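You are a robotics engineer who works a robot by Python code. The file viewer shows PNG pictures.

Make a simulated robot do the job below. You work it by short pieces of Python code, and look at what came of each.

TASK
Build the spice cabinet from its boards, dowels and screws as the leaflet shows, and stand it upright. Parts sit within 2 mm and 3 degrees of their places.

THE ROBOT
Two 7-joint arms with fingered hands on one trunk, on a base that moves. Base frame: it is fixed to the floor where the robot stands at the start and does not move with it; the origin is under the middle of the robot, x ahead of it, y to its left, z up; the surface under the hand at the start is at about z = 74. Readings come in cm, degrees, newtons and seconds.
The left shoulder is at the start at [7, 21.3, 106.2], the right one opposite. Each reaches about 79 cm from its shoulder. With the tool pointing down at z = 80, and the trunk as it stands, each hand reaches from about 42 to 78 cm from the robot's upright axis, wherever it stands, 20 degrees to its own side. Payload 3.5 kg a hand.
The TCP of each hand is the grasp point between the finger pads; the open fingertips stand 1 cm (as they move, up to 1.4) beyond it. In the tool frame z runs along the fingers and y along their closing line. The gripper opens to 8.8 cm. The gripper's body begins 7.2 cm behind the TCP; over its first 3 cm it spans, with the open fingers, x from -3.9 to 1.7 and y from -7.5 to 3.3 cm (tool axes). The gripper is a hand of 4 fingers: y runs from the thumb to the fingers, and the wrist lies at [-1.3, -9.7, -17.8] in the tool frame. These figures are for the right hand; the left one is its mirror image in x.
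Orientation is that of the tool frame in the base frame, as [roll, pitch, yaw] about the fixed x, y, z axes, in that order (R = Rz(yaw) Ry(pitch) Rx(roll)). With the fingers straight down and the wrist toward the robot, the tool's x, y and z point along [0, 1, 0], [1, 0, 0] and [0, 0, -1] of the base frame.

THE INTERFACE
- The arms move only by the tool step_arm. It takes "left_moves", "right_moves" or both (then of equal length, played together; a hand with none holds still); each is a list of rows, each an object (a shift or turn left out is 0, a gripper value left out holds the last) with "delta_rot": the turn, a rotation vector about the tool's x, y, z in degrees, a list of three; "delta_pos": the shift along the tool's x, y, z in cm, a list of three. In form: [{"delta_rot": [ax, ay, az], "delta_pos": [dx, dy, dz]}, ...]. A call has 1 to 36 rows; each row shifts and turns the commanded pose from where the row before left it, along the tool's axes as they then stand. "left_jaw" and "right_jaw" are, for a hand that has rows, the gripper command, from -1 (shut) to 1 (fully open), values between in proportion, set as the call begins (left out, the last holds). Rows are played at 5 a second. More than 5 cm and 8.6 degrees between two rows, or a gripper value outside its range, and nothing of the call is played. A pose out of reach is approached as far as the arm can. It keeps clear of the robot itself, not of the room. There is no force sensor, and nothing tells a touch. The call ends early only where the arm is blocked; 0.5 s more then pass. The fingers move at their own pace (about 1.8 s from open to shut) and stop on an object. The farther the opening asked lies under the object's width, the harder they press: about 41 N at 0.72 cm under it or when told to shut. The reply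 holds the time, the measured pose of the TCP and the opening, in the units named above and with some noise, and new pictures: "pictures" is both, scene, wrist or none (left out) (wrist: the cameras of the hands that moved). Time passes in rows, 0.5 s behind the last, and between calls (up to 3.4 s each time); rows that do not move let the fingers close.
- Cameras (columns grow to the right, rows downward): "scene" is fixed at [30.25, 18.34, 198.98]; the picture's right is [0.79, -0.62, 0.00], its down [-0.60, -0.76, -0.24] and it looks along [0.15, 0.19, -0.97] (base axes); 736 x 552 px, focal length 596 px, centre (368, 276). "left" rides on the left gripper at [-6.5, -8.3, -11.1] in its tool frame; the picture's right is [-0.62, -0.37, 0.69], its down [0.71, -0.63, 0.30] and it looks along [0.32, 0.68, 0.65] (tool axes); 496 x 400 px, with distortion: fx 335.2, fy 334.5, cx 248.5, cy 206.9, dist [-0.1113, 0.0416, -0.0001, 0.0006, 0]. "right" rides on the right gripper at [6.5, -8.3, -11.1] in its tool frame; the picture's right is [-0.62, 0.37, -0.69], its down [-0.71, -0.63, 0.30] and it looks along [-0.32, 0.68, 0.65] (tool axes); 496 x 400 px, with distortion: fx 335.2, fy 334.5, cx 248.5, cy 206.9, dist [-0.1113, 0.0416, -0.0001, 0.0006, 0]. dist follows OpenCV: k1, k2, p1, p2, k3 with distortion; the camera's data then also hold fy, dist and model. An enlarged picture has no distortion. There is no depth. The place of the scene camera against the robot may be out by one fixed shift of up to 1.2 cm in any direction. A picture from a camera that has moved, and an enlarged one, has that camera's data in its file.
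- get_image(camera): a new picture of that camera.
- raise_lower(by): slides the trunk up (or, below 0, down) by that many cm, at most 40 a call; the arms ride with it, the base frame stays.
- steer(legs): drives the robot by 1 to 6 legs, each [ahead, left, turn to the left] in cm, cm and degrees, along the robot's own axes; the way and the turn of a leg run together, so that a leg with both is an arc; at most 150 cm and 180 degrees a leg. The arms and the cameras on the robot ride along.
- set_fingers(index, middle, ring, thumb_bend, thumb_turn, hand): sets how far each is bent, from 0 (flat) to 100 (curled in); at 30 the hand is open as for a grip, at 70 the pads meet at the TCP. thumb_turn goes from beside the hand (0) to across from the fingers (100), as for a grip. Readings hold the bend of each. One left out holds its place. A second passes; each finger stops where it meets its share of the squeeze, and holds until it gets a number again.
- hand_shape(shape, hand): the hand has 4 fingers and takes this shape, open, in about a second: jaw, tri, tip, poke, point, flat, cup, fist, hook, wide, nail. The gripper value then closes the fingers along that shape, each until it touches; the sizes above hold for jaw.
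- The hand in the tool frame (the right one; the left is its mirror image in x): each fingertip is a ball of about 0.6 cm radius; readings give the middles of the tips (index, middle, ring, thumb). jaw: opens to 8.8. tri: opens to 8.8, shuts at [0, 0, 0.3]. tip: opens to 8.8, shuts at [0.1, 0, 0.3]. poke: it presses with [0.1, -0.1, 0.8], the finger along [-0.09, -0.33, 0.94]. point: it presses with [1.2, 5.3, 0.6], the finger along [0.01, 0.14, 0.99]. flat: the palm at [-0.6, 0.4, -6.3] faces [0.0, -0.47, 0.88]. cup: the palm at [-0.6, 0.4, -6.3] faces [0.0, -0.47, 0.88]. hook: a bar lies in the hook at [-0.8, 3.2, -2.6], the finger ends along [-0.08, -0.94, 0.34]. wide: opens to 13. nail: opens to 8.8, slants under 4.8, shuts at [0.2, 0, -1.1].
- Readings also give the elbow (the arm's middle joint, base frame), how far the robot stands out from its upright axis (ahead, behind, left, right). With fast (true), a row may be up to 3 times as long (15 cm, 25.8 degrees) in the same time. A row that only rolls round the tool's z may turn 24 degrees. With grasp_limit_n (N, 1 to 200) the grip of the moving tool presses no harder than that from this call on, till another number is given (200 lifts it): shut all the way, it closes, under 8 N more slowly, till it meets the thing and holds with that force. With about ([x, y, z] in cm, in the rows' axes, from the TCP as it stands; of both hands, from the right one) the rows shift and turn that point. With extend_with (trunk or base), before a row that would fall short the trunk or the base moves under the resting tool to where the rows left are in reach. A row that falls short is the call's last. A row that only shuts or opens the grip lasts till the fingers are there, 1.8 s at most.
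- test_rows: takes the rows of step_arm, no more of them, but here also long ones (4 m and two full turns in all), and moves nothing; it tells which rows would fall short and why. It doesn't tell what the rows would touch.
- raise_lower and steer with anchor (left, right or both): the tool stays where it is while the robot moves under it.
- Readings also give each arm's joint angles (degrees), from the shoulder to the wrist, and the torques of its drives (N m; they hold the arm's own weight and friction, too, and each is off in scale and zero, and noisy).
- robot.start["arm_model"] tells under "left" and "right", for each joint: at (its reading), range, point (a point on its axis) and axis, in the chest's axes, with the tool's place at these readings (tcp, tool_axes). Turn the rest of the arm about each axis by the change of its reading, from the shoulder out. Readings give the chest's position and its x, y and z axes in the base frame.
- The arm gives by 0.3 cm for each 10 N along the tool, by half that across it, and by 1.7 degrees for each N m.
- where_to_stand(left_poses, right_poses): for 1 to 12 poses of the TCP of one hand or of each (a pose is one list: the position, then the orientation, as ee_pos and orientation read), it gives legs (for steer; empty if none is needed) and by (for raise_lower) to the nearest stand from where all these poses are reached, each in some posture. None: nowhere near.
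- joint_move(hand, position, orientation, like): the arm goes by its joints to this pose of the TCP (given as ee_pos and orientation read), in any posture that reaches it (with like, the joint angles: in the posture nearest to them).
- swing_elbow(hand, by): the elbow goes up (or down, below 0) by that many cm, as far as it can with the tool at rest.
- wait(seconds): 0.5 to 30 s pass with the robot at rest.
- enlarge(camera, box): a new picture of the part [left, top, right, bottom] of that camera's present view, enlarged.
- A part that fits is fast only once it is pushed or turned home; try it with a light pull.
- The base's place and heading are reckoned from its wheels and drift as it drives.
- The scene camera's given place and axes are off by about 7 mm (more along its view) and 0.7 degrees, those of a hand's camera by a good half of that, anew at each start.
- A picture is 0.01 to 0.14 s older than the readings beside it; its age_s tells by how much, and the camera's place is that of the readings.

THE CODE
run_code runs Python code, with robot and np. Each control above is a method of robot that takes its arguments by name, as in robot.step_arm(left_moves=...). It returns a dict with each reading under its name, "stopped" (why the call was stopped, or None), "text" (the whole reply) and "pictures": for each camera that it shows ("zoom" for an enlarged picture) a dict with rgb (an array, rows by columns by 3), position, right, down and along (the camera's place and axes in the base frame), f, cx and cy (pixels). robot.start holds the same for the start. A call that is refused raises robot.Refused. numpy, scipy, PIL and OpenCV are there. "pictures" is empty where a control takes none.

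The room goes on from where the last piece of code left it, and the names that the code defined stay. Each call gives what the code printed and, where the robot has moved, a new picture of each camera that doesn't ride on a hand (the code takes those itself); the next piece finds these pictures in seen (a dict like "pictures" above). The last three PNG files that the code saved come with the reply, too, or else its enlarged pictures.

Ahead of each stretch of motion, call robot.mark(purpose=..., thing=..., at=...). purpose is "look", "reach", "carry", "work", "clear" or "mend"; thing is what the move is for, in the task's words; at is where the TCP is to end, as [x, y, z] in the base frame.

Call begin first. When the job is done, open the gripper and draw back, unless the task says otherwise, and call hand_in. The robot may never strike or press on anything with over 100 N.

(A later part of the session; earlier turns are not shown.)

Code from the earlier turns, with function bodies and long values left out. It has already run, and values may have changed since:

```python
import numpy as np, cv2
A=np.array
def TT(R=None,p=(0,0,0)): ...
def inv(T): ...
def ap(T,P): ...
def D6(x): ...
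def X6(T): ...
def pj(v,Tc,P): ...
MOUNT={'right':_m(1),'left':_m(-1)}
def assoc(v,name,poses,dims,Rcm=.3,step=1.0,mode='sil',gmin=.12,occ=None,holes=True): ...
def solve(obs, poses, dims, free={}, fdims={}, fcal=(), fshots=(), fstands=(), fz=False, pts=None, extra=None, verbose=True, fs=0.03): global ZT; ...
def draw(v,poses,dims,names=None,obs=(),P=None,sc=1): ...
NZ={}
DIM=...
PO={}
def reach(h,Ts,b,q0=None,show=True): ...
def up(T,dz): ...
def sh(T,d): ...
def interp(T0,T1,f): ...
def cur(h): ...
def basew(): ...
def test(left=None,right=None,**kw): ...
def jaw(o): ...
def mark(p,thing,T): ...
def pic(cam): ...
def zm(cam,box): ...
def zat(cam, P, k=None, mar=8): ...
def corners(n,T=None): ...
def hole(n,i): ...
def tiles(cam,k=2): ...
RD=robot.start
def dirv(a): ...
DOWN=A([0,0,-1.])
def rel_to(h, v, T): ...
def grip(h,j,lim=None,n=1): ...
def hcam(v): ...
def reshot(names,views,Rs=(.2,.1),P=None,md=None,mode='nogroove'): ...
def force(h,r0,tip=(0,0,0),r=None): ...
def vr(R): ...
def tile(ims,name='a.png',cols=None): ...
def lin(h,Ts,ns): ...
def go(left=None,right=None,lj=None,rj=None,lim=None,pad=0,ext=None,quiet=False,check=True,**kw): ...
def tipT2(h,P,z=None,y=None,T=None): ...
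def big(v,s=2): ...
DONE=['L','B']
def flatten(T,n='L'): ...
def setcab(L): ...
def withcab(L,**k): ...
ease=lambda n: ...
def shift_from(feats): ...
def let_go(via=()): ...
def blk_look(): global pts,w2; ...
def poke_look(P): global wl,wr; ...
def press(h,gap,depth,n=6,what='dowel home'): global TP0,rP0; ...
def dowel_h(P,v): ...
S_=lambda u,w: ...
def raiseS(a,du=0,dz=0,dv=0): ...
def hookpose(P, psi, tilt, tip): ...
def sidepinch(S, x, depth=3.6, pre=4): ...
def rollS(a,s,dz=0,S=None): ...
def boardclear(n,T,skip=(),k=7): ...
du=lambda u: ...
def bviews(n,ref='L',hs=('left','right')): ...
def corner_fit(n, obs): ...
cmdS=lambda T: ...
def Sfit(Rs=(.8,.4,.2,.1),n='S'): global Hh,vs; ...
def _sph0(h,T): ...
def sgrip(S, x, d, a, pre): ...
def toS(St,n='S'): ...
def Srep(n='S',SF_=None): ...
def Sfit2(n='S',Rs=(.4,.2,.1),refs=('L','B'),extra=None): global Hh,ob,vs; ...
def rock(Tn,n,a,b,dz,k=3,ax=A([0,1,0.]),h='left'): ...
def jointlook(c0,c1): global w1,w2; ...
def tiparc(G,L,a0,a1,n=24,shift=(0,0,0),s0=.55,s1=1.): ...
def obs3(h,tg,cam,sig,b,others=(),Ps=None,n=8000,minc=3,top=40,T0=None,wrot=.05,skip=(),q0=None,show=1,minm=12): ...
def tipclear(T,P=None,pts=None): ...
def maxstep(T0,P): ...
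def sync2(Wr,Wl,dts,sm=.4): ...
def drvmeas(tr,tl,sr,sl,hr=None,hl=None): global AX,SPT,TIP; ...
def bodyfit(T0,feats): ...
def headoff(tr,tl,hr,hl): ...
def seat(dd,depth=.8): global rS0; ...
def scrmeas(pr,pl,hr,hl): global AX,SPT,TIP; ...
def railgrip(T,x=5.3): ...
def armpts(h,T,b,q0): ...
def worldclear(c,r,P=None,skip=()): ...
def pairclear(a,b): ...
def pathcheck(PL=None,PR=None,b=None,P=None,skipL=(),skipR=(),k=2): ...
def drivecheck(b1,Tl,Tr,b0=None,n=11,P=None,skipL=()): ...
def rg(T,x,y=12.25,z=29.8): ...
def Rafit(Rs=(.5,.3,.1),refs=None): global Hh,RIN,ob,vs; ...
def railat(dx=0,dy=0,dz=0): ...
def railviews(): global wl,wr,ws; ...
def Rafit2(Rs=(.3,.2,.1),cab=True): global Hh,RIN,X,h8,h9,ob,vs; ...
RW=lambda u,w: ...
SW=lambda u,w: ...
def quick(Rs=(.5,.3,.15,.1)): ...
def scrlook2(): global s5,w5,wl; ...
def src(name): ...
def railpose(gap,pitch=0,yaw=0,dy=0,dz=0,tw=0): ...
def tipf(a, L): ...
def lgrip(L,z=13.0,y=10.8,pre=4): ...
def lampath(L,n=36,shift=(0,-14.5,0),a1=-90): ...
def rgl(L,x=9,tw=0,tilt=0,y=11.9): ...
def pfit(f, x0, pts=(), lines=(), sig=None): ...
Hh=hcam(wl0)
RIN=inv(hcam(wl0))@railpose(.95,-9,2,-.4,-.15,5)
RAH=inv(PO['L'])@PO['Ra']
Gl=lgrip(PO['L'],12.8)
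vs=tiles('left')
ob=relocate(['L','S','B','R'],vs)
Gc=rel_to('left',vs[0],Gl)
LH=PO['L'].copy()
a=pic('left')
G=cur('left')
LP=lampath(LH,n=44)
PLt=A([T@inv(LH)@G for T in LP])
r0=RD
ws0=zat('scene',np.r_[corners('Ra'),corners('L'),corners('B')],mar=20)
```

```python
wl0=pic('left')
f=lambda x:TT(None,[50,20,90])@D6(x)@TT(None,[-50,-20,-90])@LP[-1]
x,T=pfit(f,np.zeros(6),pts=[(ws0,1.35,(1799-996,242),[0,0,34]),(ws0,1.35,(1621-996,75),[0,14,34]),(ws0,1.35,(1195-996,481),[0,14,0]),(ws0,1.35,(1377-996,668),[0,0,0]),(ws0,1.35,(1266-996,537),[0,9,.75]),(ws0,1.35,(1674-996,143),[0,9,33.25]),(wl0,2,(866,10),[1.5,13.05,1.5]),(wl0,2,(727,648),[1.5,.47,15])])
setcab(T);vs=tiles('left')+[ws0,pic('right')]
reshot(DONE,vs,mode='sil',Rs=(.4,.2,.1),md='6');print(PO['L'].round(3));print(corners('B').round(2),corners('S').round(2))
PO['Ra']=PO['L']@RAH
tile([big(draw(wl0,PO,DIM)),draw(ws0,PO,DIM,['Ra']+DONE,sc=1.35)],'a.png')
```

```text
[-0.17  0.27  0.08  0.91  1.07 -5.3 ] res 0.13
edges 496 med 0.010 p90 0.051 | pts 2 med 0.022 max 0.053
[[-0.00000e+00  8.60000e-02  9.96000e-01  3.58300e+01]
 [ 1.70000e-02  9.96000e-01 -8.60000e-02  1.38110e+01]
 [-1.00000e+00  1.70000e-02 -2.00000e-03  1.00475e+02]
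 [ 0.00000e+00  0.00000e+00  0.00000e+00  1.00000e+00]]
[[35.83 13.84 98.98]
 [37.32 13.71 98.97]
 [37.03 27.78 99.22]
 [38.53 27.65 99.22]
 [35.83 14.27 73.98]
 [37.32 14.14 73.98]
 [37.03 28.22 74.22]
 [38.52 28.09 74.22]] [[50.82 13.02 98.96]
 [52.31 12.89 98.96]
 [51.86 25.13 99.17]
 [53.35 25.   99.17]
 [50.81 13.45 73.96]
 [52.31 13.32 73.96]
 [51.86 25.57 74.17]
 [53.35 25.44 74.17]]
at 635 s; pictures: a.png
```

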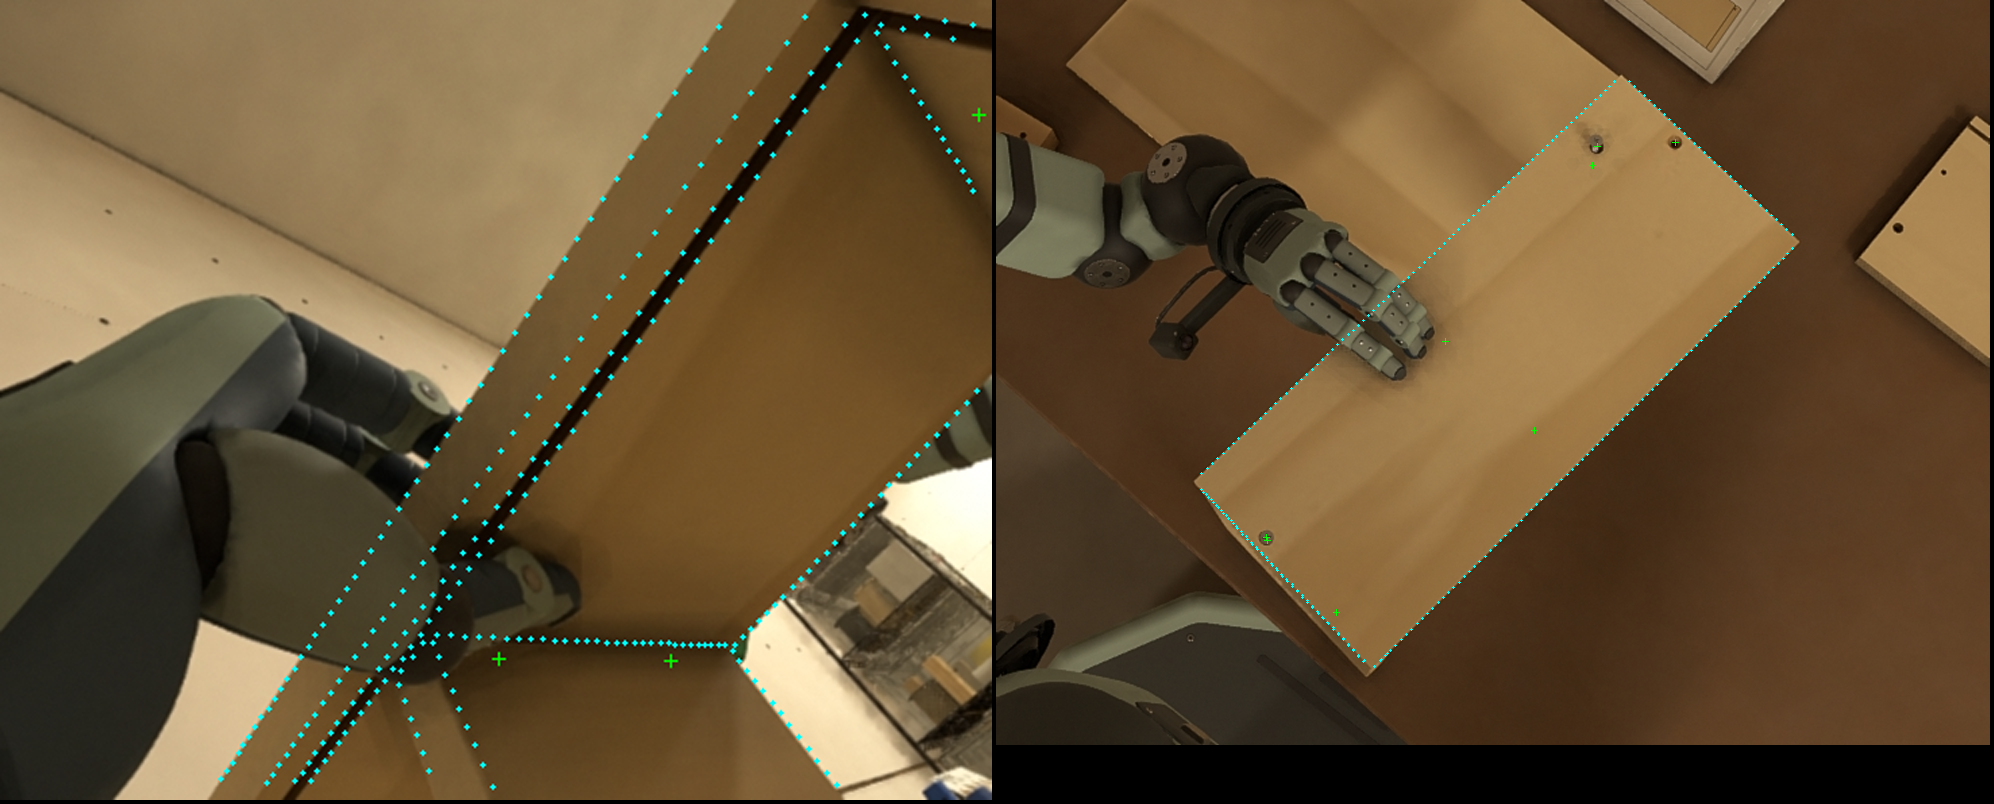

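```python
LA=flatten(tipf(-1,PO['L'])@PO['L'])
G1=tipf(-1,PO['L'])@cur('left')
Pq=withcab(LA,Ra=LA@TT(None,[0,-2,0]))
Gr=rgl(LA,14)
Tl1=G1@TT(None,[0,0,-6]);Tl2=Gr@TT(None,[0,0,-8])
hd=ap(LA,[-1.5,11.95,29.8])
Tr2=tipT2('right',[63,1,88],DOWN,dirv(75))
PR,PL=sync2([interp(cur('right'),Tr2,.25),interp(cur('right'),Tr2,.65),Tr2],[Tl1,sh(interp(Tl1,Tl2,.5),[0,1.5,0]),Tl2],[.7,1.3,1.3])
pathcheck(PL,PR,P=Pq)
def fakeview(h,T):
    v=dict(pic(h));return v
Tc=Tr2@MOUNT['right'];vr_=pic('right')
print(pj(vr_,Tc,ap(LA,[[26.5,11.2,27.3],[26.5,11.2,32.3],[12,11.2,30],[0,0,34],[26.5,0,16],[0,0,15],[-1.5,11.95,29.8]])).round(0))
print(pj(vr_,Tl2@MOUNT['left'],ap(LA,[[26.5,12.7,27.3],[26.5,12.7,32.3],[12,12.7,27.3],[1.5,12.7,27.3],[26.5,8,27.3]])).round(0))
```

```text
margin L [31, 29, 25, 23, 23, 26, 26, 2, -36, -58]
margin R [39, 35, 32, 30, 29, 29, 29, 29, 30, 30]
world L [10, 10, 8, 3, -3, -6, -6, -6, -6, -4]
world R [13, 13, 13, 13, 14, 15, 13, 12, 11, 10]
pair [41, 41, 41, 39, 36, 35, 34, 35, 37, 38]
[[ 68. 226.]
 [ 90. 240.]
 [112. 212.]
 [137. 268.]
 [-28. 239.]
 [ -1. 175.]
 [155. 180.]]
[[220. 431.]
 [199. 363.]
 [396. 301.]
 [568. 162.]
 [263. 424.]]
at 635 s; pictures: none, as the robot has not moved
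```

```python
reach('left',list(PL[::2])+[Gr],basew(),q0=RD['left_joint angles'])
for x_,tl in((14,0),(14,-15),(14,15),(10,0),(10,-15)):
    print(x_,tl,rgl(LA,x_,tilt=tl)[:3,2].round(2));reach('left',[rgl(LA,x_,tilt=tl)@TT(None,[0,0,-7]),rgl(LA,x_,tilt=tl)],basew())
test(left=PL)
```

```text
q [ 51.  60.  86. 112. -53. -57. -95.] err 0.0 mar 31 elb [32. 60. 99.] wr [51. 42. 90.]
 q [ 45.  63.  93. 110. -55. -62. -88.] err 0.0 mar 29 elb [31. 61. 99.] wr [51. 45. 90.]
 q [ 36.  62. 102. 104. -59. -66. -78.] err 0.0 mar 25 elb [29. 60. 97.] wr [51. 48. 88.]
 q [ 29.  55. 107.  91. -61. -68. -65.] err 0.0 mar 23 elb [29. 58. 94.] wr [52. 48. 83.]
 q [ 25.  46. 111.  76. -61. -70. -52.] err 0.0 mar 23 elb [30. 55. 90.] wr [52. 49. 77.]
 q [ 23.  36. 116.  57. -58. -75. -39.] err 0.0 mar 26 elb [31. 51. 87.] wr [53. 50. 72.]
 q [ 25.  27. 121.  39. -41. -82. -41.] err 0.0 mar 26 elb [33. 47. 86.] wr [54. 50. 68.]
 q [ 34.  16. 122.  11. -10. -90. -57.] err 0.7 mar 9 elb [38. 42. 87.] wr [55. 50. 65.]
 q [ 34.  16. 117.  11. -10. -81. -46.] err 4.5 mar 9 elb [37. 42. 86.] wr [55. 49. 64.]
 q [ 34.  15. 114.  12. -10. -78. -41.] err 6.8 mar 10 elb [37. 41. 86.] wr [55. 48. 64.]
 q [ 33.   8. 114.  12. -10. -73. -44.] err 5.0 mar 10 elb [38. 38. 86.] wr [56. 41. 63.]
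14 0 [-0.09 -0.99  0.09]
 q [ 39.   4. -66.  11.   6.  84. 135.] err 5.1 mar 9 elb [38. 41. 86.] wr [55. 47. 64.]
 q [ 38.  -2. -65.  11.   6.  81. 132.] err 3.8 mar 9 elb [38. 38. 86.] wr [56. 41. 63.]
14 -15 [-0.08 -0.94  0.34]
 q [ 36.   3. -57.  11.   5.  87. 140.] err 8.3 mar 9 elb [36. 40. 85.] wr [53. 45. 61.]
 q [ 37.  -2. -57.  11.   5.  86. 137.] err 6.1 mar 9 elb [37. 37. 85.] wr [54. 40. 61.]
14 15 [-0.08 -0.98 -0.17]
 q [ 43.   5. -73.  11.  -7.  79. 120.] err 1.5 mar 9 elb [40. 42. 88.] wr [58. 48. 66.]
 q [ 41.  -1. -72.  11.  -3.  74. 120.] err 0.9 mar 9 elb [39. 38. 87.] wr [58. 42. 64.]
10 0 [-0.09 -0.99  0.09]
 q [ 43.   6. -65.  11.  -9.  86. 125.] err 2.8 mar 9 elb [39. 42. 88.] wr [57. 48. 65.]
 q [ 42.  -1. -64.  11.  -6.  83. 125.] err 1.3 mar 9 elb [39. 38. 87.] wr [57. 42. 64.]
10 -15 [-0.08 -0.94  0.34]
 q [ 40.   4. -56.  12.  -7.  90. 131.] err 6.0 mar 10 elb [38. 41. 86.] wr [54. 46. 62.]
 q [ 40.  -1. -56.  12.  -7.  88. 129.] err 3.7 mar 10 elb [38. 38. 86.] wr [55. 40. 62.]
19 rows: left hand would fall short: row 14, 15, 16, 17, 18, 19 (row 14: the arm would meet the robot's body; short by 1.0 cm and 2.0 degrees; the last pose is in reach with the trunk moved by -20.0 cm; with extend_with the robot looks for a place from which the rows are in reach)
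left fingertips at the last pose, as now bent (base frame): [[61.4, 42.9, 61.3], [61.3, 42.7, 59.7], [61.3, 42.9, 58.6], [59.3, 42.8, 60.7]]
at 635 s; pictures: scene
```

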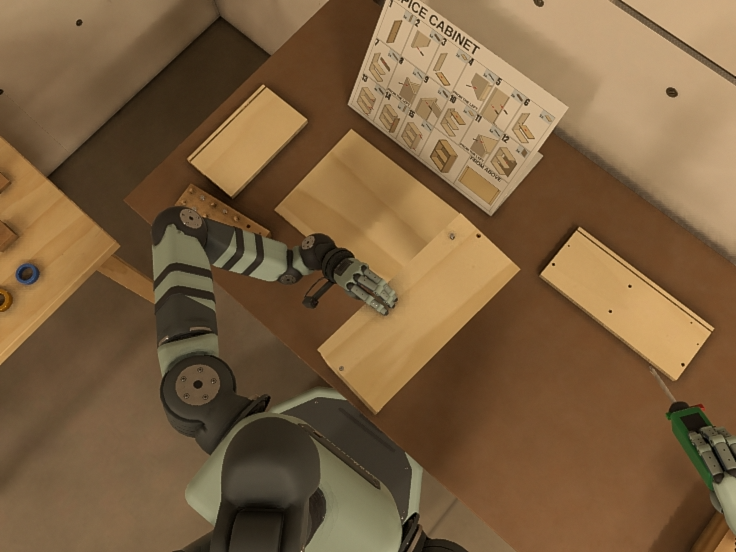

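```python
LA=flatten(tipf(-1,PO['L'])@PO['L'],'B');print(LA.round(3))
Pq=withcab(LA,Ra=LA@TT(None,[0,-2,0]))
Gr=rgl(LA,14,tilt=3);Tl2=Gr@TT(None,[0,0,-7])
hd=ap(LA,[-1.5,11.95,29.8])
Tr2=tipT2('right',[63,0,92],DOWN,dirv(75))
PR,PL=sync2([interp(cur('right'),Tr2,.25),interp(cur('right'),Tr2,.65),Tr2],[Tl1,sh(interp(Tl1,Tl2,.5),[0,1.5,0]),Tl2],[.7,1.3,1.3])
pathcheck(PL,PR,P=Pq)
reach('left',list(PL[::3])+[Gr],basew(),q0=RD['left_joint angles'])
Tc=Tr2@MOUNT['right']
print(pj(vr_,Tc,ap(LA,[[26.5,11.2,27.3],[26.5,11.2,32.3],[12,11.2,30],[0,0,34],[26.5,0,16],[0,0,15],[-1.5,11.95,29.8]])).round(0))
print(pj(vr_,Tl2@MOUNT['left'],ap(LA,[[26.5,12.7,27.3],[26.5,12.7,32.3],[12,12.7,27.3],[1.5,12.7,27.3],[26.5,8,27.3]])).round(0))
for ps in (60,75,90,105):
  for P_ in ([63,0,92],[60,0,88],[66,0,88],[68,-4,90]):
    T=tipT2('right',P_,DOWN,dirv(ps));print(ps,P_,pj(vr_,T@MOUNT['right'],ap(LA,[[26.5,11.2,29.8],[12,11.2,30],[26.5,0,16]])).round(0).tolist())
```

```text
[[ 0.00000e+00  8.60000e-02  9.96000e-01  3.58650e+01]
 [-0.00000e+00  9.96000e-01 -8.60000e-02  1.42720e+01]
 [-1.00000e+00  0.00000e+00 -0.00000e+00  1.00485e+02]
 [ 0.00000e+00  0.00000e+00  0.00000e+00  1.00000e+00]]
margin L [31, 29, 25, 25, 27, 29, 33, 38, 43, 45]
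margin R [38, 34, 30, 27, 26, 25, 25, 26, 26, 27]
world L [0, 2, 3, 3, 4, 5, 4, 4, 4, 4]
world R [13, 13, 13, 14, 14, 16, 14, 12, 10, 9]
pair [41, 41, 42, 39, 37, 35, 33, 31, 30, 30]
 q [ 51.  60.  86. 112. -53. -57. -95.] err 0.0 mar 31 elb [32. 60. 99.] wr [51. 42. 90.]
 q [ 41.  63.  98. 108. -58. -64. -84.] err 0.0 mar 26 elb [30. 61. 98.] wr [51. 46. 90.]
 q [ 37.  62. 101. 101. -59. -61. -68.] err 0.0 mar 25 elb [29. 60. 97.] wr [51. 48. 87.]
 q [ 41.  60.  96.  94. -56. -53. -52.] err 0.0 mar 28 elb [30. 60. 97.] wr [52. 49. 85.]
 q [ 48.  58.  87.  89. -51. -44. -37.] err 0.0 mar 33 elb [32. 59. 98.] wr [54. 50. 85.]
 q [ 57.  55.  77.  84. -43. -37. -20.] err 0.0 mar 41 elb [35. 59. 99.] wr [57. 49. 84.]
 q [ 63.  52.  72.  79. -38. -35.  -8.] err 0.0 mar 46 elb [ 37.  58. 100.] wr [59. 49. 84.]
 q [ 66.  47.  68.  86. -37. -24. -13.] err 0.0 mar 47 elb [ 39.  56. 100.] wr [58. 42. 85.]
[[119. 185.]
 [144. 204.]
 [187. 159.]
 [256. 216.]
 [  2. 191.]
 [ 75.  52.]
 [266. 103.]]
[[215. 432.]
 [195. 363.]
 [387. 299.]
 [567. 147.]
 [261. 424.]]
60 [63, 0, 92] [[99.0, 172.0], [150.0, 128.0], [-41.0, 199.0]]
60 [60, 0, 88] [[130.0, 169.0], [190.0, 124.0], [-4.0, 196.0]]
60 [66, 0, 88] [[90.0, 153.0], [146.0, 99.0], [-72.0, 176.0]]
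60 [68, -4, 90] [[77.0, 130.0], [127.0, 74.0], [-82.0, 144.0]]
75 [63, 0, 92] [[132.0, 195.0], [187.0, 159.0], [2.0, 191.0]]
75 [60, 0, 88] [[161.0, 197.0], [224.0, 161.0], [34.0, 194.0]]
75 [66, 0, 88] [[128.0, 174.0], [189.0, 130.0], [-17.0, 164.0]]
75 [68, -4, 90] [[121.0, 153.0], [176.0, 107.0], [-15.0, 137.0]]
90 [63, 0, 92] [[157.0, 222.0], [216.0, 194.0], [41.0, 192.0]]
90 [60, 0, 88] [[184.0, 229.0], [251.0, 201.0], [69.0, 199.0]]
90 [66, 0, 88] [[158.0, 201.0], [222.0, 166.0], [32.0, 163.0]]
90 [68, -4, 90] [[156.0, 181.0], [215.0, 144.0], [40.0, 141.0]]
105 [63, 0, 92] [[176.0, 253.0], [238.0, 232.0], [75.0, 201.0]]
105 [60, 0, 88] [[201.0, 264.0], [271.0, 244.0], [98.0, 211.0]]
105 [66, 0, 88] [[181.0, 232.0], [248.0, 205.0], [74.0, 172.0]]
105 [68, -4, 90] [[183.0, 214.0], [245.0, 185.0], [85.0, 156.0]]
at 635 s; pictures: none, as the robot has not moved
```

```python
go(left=lin('left',[G1],[2]),quiet=True)
mark('clear','left side',Tl1)
grip('left',jaw(5),n=3)
Tr2=tipT2('right',[65,-1,93],DOWN,dirv(75))
PR,PL=sync2([interp(cur('right'),Tr2,.25),interp(cur('right'),Tr2,.65),Tr2],[Tl1,sh(interp(Tl1,Tl2,.5),[0,1.5,0]),Tl2],[.7,1.3,1.3])
mark('reach','rail',Gr)
go(left=PL,right=PR,lj=jaw(8))
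setcab(LA);PO['Ra']=railpose(0,-8,0,-.2,0,5)
ws0=zat('scene',np.r_[corners('Ra'),corners('L'),corners('B')],mar=20);wl0=pic('left');wr0=zm('right',[0,50,310,300])
tile([big(draw(wl0,PO,DIM)),big(draw(wr0,PO,DIM))],'a.png');tile([draw(ws0,PO,DIM,['Ra']+DONE,sc=1.35)],'b.png')
```

```text
left open 4.84 [[-0.48, 3.1, 0.25], [0.93, 3.12, 0.33], [2.31, 3.11, 0.03], [-0.06, -3.16, 0.25]] [48.0, 47.0, 47.0, 50.0, 100.0]
left t 643 p [67.58 30.67 86.36] dp [0.41 0.13 0.12] dr [ 0.29 -0.25 -0.46] open 8.11 q [58, 53, 83, 79, -29, -38, -13] elb [36. 58. 99.]
right t 643 p [ 64.5   -0.23 109.78] dp [0.47 0.22 0.13] dr [ 0.31 -0.13  0.23] open 2.53 q [128, 47, 83, 91, 69, -40, -101] elb [ 42. -26. 123.]
at 643 s; pictures: scene, a.png, b.png
```

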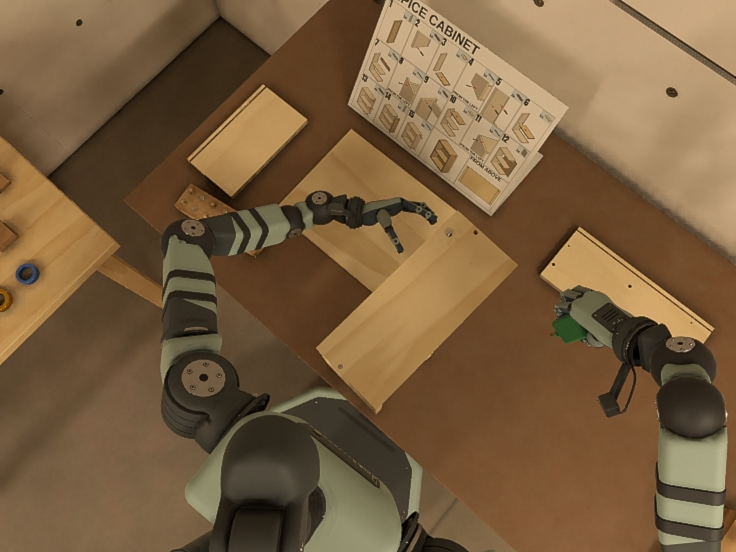

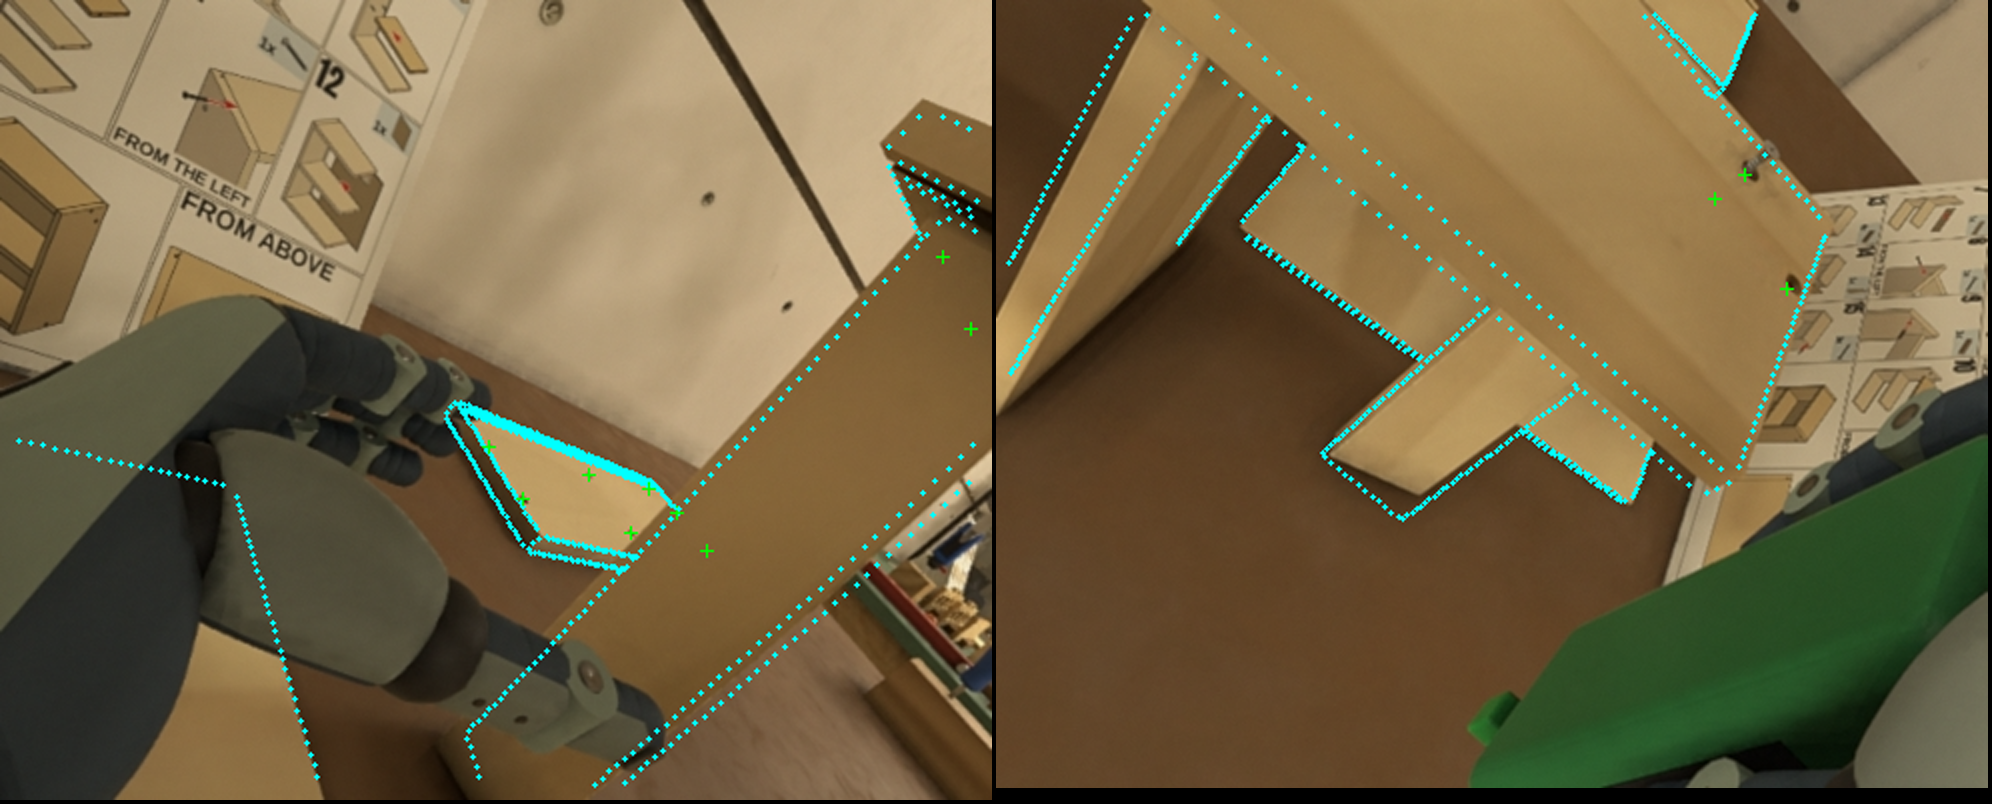

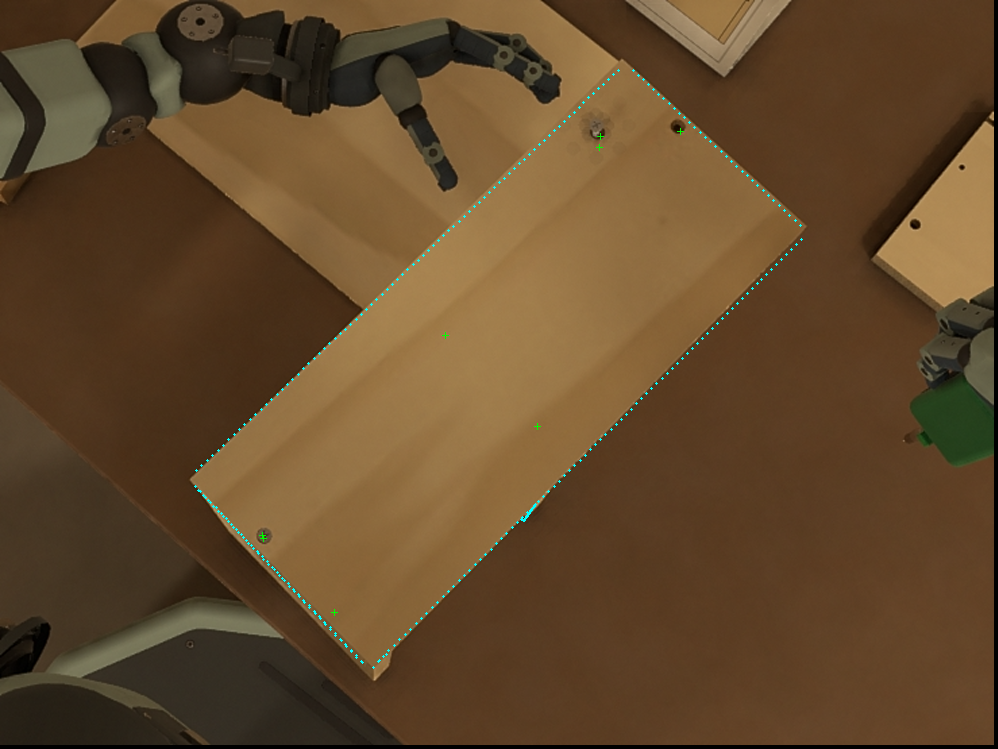

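```python
x,T=pfit(lambda x:railpose(*x),[0.,-6,0,0,0,-10],
  pts=[(wr0,2,(1328-996,456),[26.5,11.2,27.3]),(wr0,2,(1418-996,495),[26.5,11.2,32.3]),(wl0,2,(437,742),[26.5,12.7,32.3])],
  lines=[(wr0,2,(1492-996,311),[1.5,11.2,27.3],[26,11.2,27.3]),(wr0,2,(1578-996,388),[1.5,11.2,32.3],[26,11.2,32.3]),(wl0,2,(915,235),[1.5,12.7,32.3],[26,12.7,32.3]),(wl0,2,(600,575),[1.5,12.7,32.3],[26,12.7,32.3])],sig=[.3,10,10,.1,.1,30])
PO['Ra']=T
def lamviews():
    global wl0,wr0,ws0
    ws0=zat('scene',np.r_[corners('Ra'),corners('L'),corners('B')],mar=20);wl0=pic('left');wr0=zm('right',[0,50,310,300])
    return tiles('left')+[zm('right',[0,0,248,200]),zm('right',[0,120,186,270]),zm('right',[150,50,336,200]),ws0,zat('scene',hole('L',9),k=6)]
def lamfit(Rs=(.4,.3,.2,.1),cab='6',ref=('K','R')):
    global vs,Hh,RIN,ob
    vs=lamviews();L0=PO['L'].copy()
    for Rc in Rs:
        ob=sum([assoc(v,k,PO,DIM,Rc,mode='sil' if k!='L' else 'all',step=.3) for k in ['Ra']+DONE+list(ref) for v in vs],[])
        solve(ob,PO,DIM,{'Ra':'6',tuple(DONE):cab},fshots=[vs[0]['shot'],wr0['shot']],fs=max(Rc/5,.02),verbose=Rc==Rs[-1])
    Hh=hcam(vs[0]);RIN=inv(Hh)@PO['Ra']
    print('cab moved',X6(inv(L0)@PO['L']).round(2),'up',PO['L'][:3,0].round(4),'shots',NZ[vs[0]['shot']].round(2),NZ[wr0['shot']].round(2))
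    d=inv(PO['L'])@PO['Ra'];print('top off',(ap(d,[1.5,11.95,29.8])-[1.5,11.95,29.8]).round(2),'foot off',(ap(d,[26.5,11.95,29.8])-[26.5,11.95,29.8]).round(2),'rot',vr(d[:3,:3]).round(2),'sd',solve.sd[('b','Ra')].round(2),'foot z',ap(PO['Ra'],[26.5,11.95,29.8])[2].round(2))
    print('tips',ap(inv(RIN),RD['left_fingertips']).round(2).tolist())
    tile([big(draw(wl0,PO,DIM)),big(draw(wr0,PO,DIM))],'a.png')
lamfit()
tile([draw(ws0,PO,DIM,['Ra']+DONE,sc=1.35),big(zat('right',hole('L',9),k=6))],'b.png')
```

```text
[ -0.12  -6.04   0.21  -0.1    0.05 -13.55] res 0.2
edges 2071 med 0.011 p90 0.058 | pts 9 med 0.010 max 0.027
cab moved [ 0.02 -0.09  0.17 -0.64 -0.29  0.02] up [ 5.e-03 -1.e-04 -1.e+00] shots [-0.06  0.01 -0.    0.03  0.07 -0.11] [-0.   -0.03  0.03 -0.01 -0.08 -0.14]
top off [ 0.24  0.02 -0.15] foot off [ 0.08 -2.79 -0.2 ] rot [-14.94   0.97  -6.39] sd [0.02 0.04 0.03 0.22 0.07 0.23] foot z 74.03
tips [[12.59, 18.2, 36.61], [14.01, 18.28, 36.7], [15.39, 18.64, 36.77], [13.07, 20.92, 27.78]]
at 643 s; pictures: a.png, b.png
```

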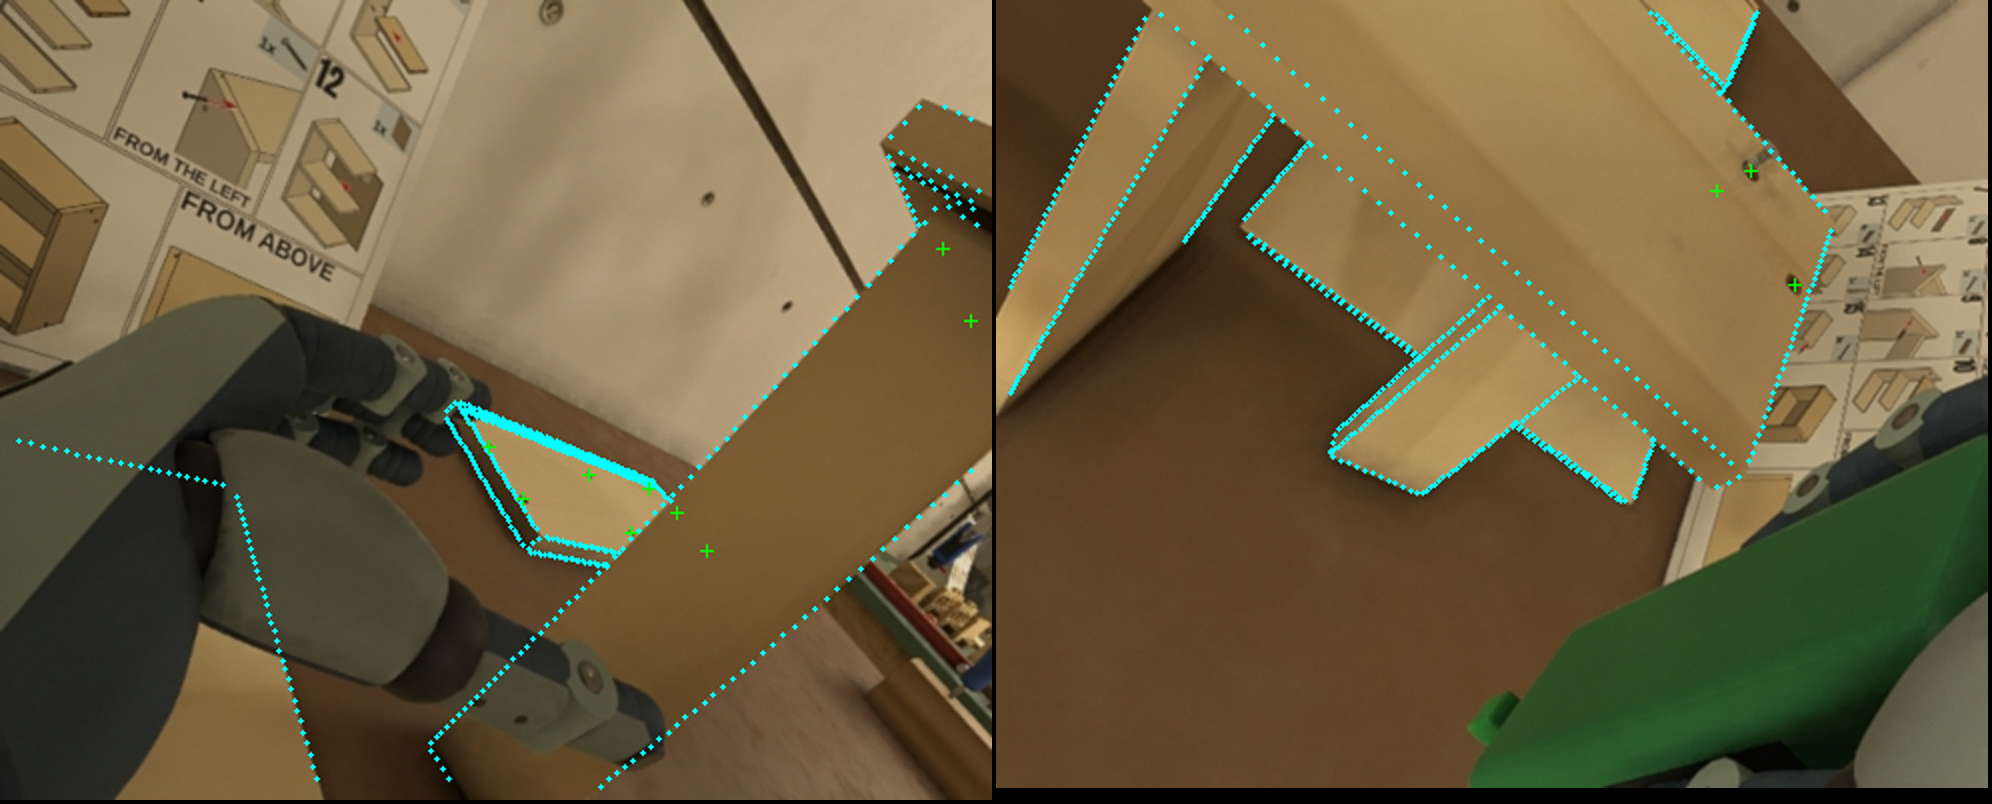

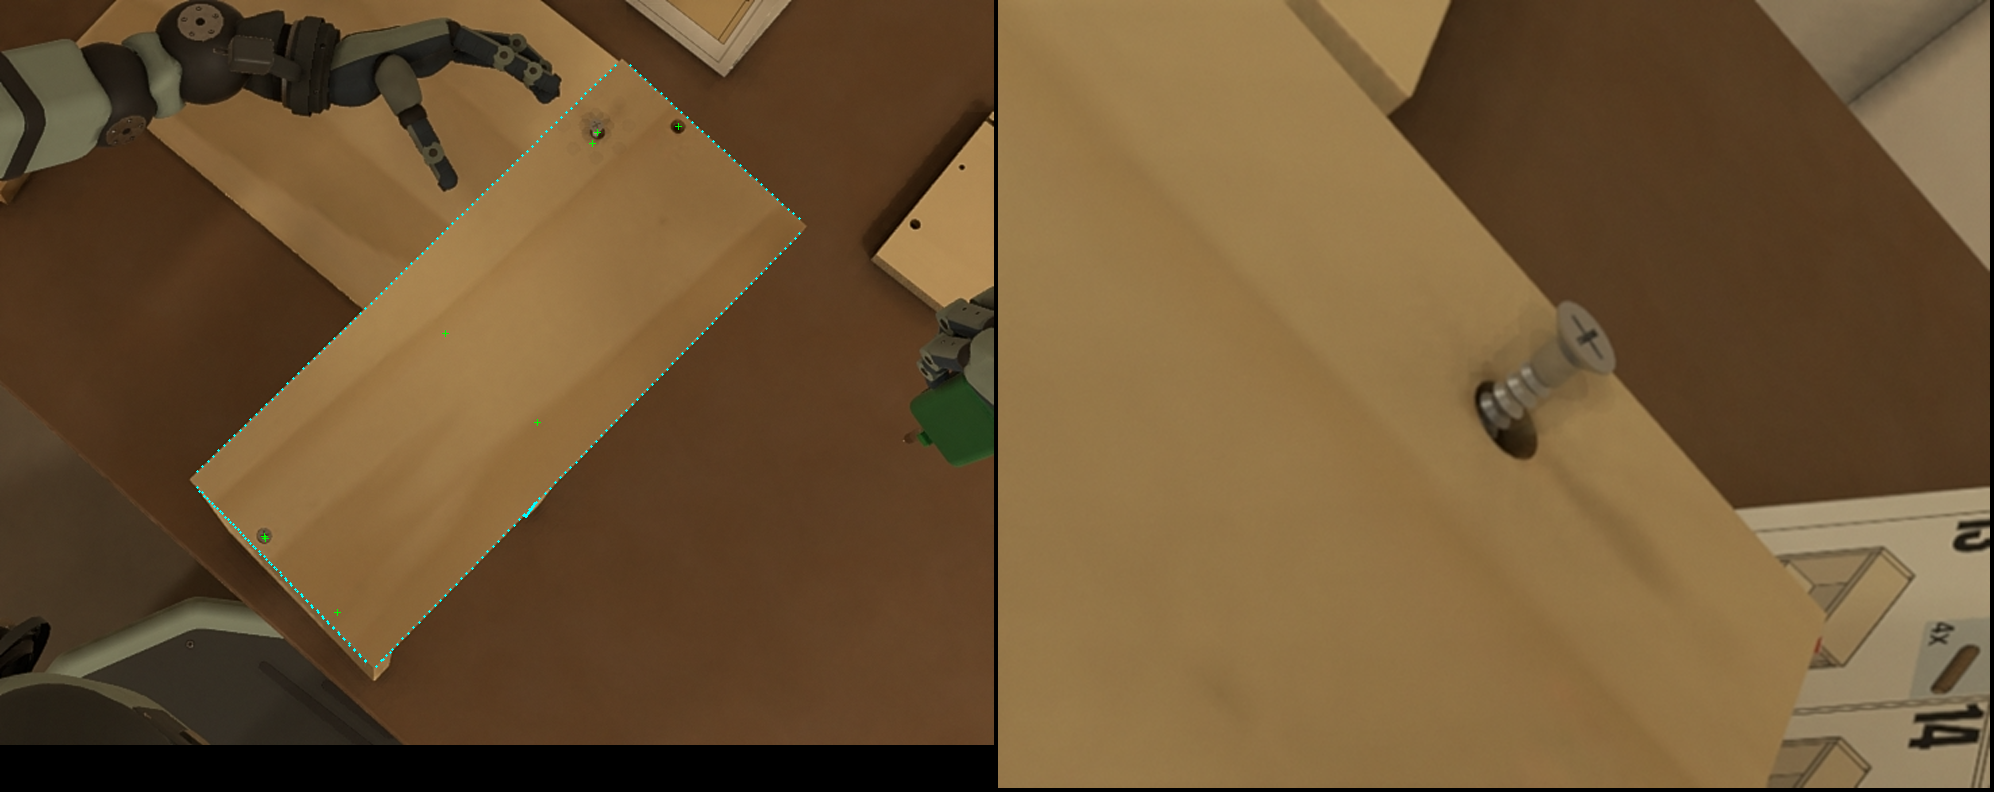

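```python
Gr=rgl(PO['Ra'],14.5,tilt=3,y=12.25)
Gc=rel_to('left',vs[0],Gr)
go(left=[Gc@TT(None,[0,0,-3.5]),(Gc,7)],lj=jaw(7))
a=pic('left');print(ap(inv(PO['Ra'])@hcam(a),RD['left_fingertips']).round(2))
grip('left',-1,14,n=7)
lamfit(Rs=(.3,.2,.1))
```

```text
left t 645 p [66.38 22.6  85.67] dp [ 0.23  0.04 -0.02] dr [ 0.33  0.03 -0.63] open 7.07 q [48, 47, 86, 95, -37, -9, -24] elb [35. 56. 95.]
[[14.04 11.68 33.79]
 [15.54 11.79 33.82]
 [16.93 12.02 33.86]
 [14.6  11.88 25.52]]
left open 4.35 [[-0.54, 2.84, 0.28], [0.92, 2.85, 0.31], [2.26, 2.95, 0.05], [-0.01, -2.87, 0.19]] [50.0, 49.0, 49.0, 52.0, 100.0]
edges 1796 med 0.013 p90 0.057 | pts 8 med 0.009 max 0.082
cab moved [-0.02 -0.02 -0.02 -0.16  0.   -0.05] up [ 0.0049 -0.001  -1.    ] shots [-0.03  0.01 -0.09 -0.08 -0.02 -0.08] [ 0.   -0.05  0.    0.01 -0.09 -0.13]
top off [ 0.22 -0.01 -0.14] foot off [ 0.04 -2.96 -0.18] rot [-14.65   0.96  -6.72] sd [0.02 0.05 0.05 0.1  0.07 0.22] foot z 74.08
tips [[14.05, 11.95, 32.64], [15.5, 11.89, 32.65], [16.85, 12.11, 32.75], [14.57, 12.02, 26.93]]
at 648 s; pictures: scene, a.png
```

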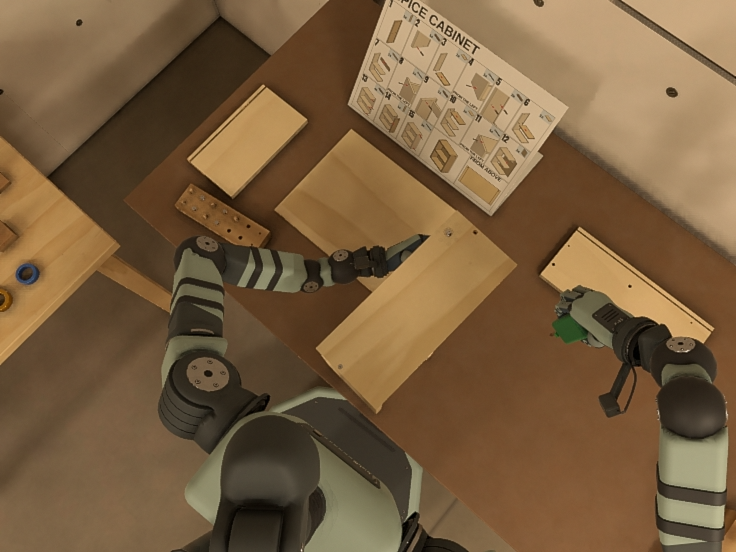

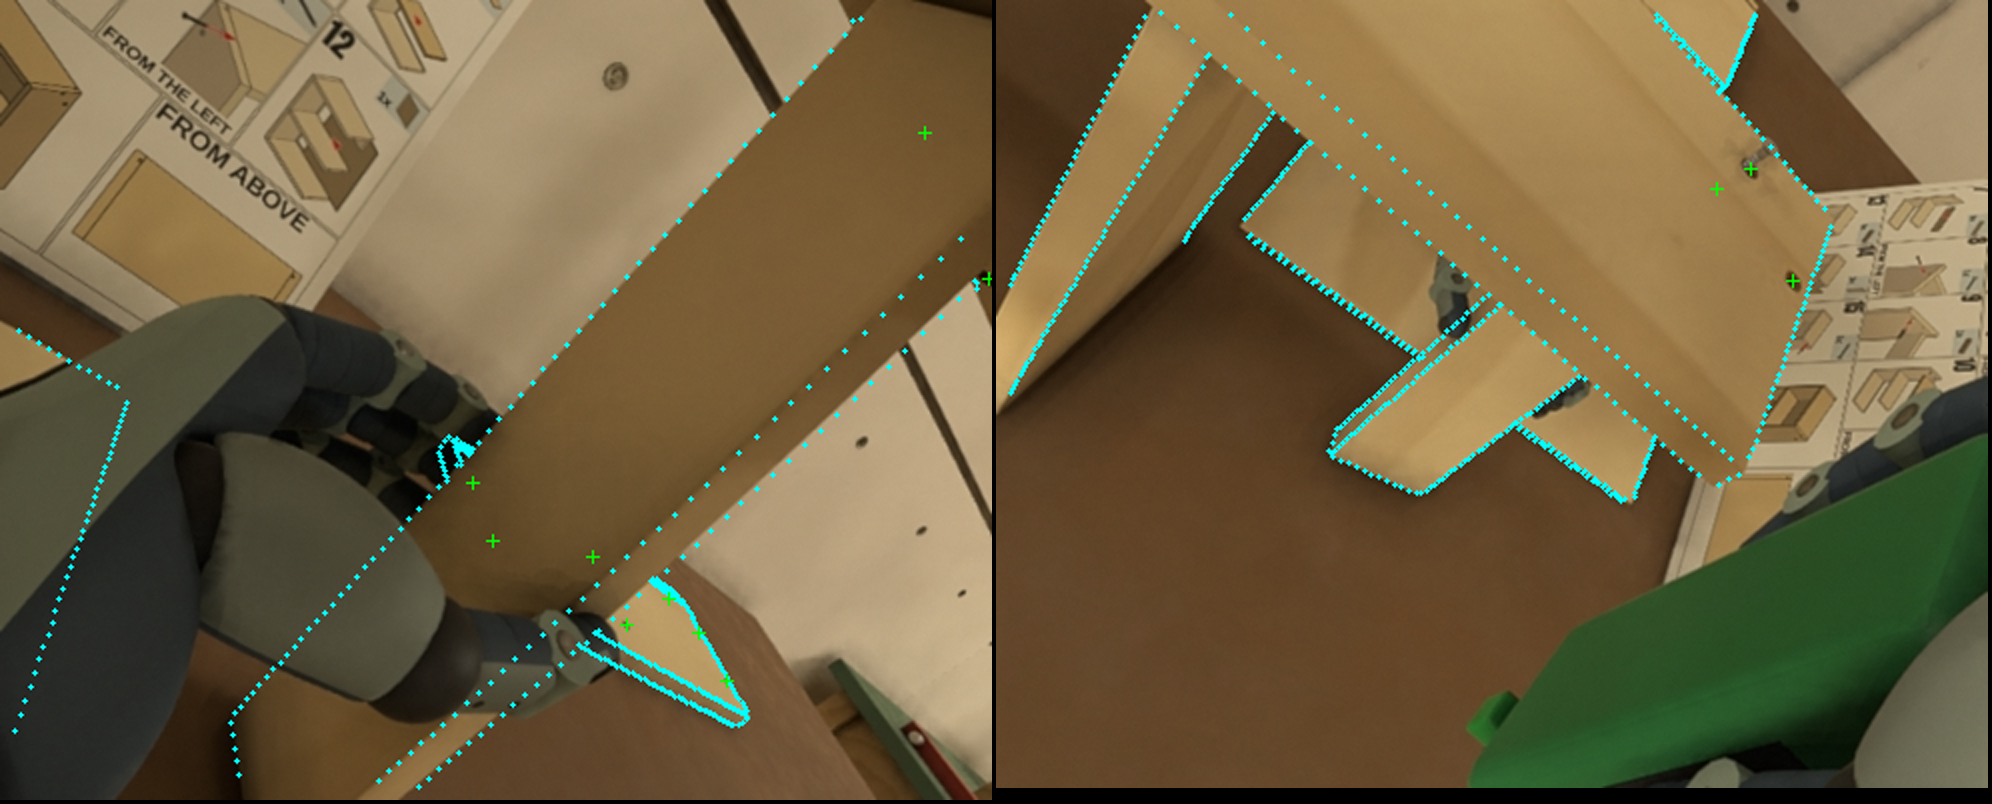

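```python
LA=flatten(PO['L'],'B')
T0=cur('left');T1=toS(LA,'Ra')
mark('work','rail (set it square)',T1)
P=A([up(interp(T0,T1,f),.2*np.sin(np.pi*min(1,f*1.02))**.5 if f<.98 else 0) for f in ease(11)])
go(left=P,pad=1)
PO['Ra']=hcam(pic('left'))@RIN;setcab(LA)
lamfit(Rs=(.5,.3,.2,.1))
```

```text
left t 650 p [66.77 24.23 85.86] dp [0.35 0.11 0.16] dr [ 0.15  0.07 -0.27] open 4.31 q [57, 49, 82, 87, -26, -26, -20] elb [37. 56. 98.]
edges 1315 med 0.014 p90 0.055 | pts 7 med 0.007 max 0.016
cab moved [ 0.01  0.06  0.15 -1.14 -0.12 -0.07] up [ 0.002  -0.0013 -1.    ] shots [ 0.05  0.   -0.02  0.01  0.09 -0.14] [ 0.   -0.04  0.02  0.01 -0.09 -0.14]
top off [-16.76   1.51   0.09] foot off [-16.82  -0.26   0.14] rot [-0.64 -0.08 -4.06] sd [0.04 0.04 0.3  0.23 0.4  0.49] foot z 90.85
tips [[30.84, 11.83, 32.49], [32.49, 11.87, 32.55], [33.67, 12.22, 32.58], [31.43, 11.99, 26.72]]
at 651 s; pictures: scene, a.png
```

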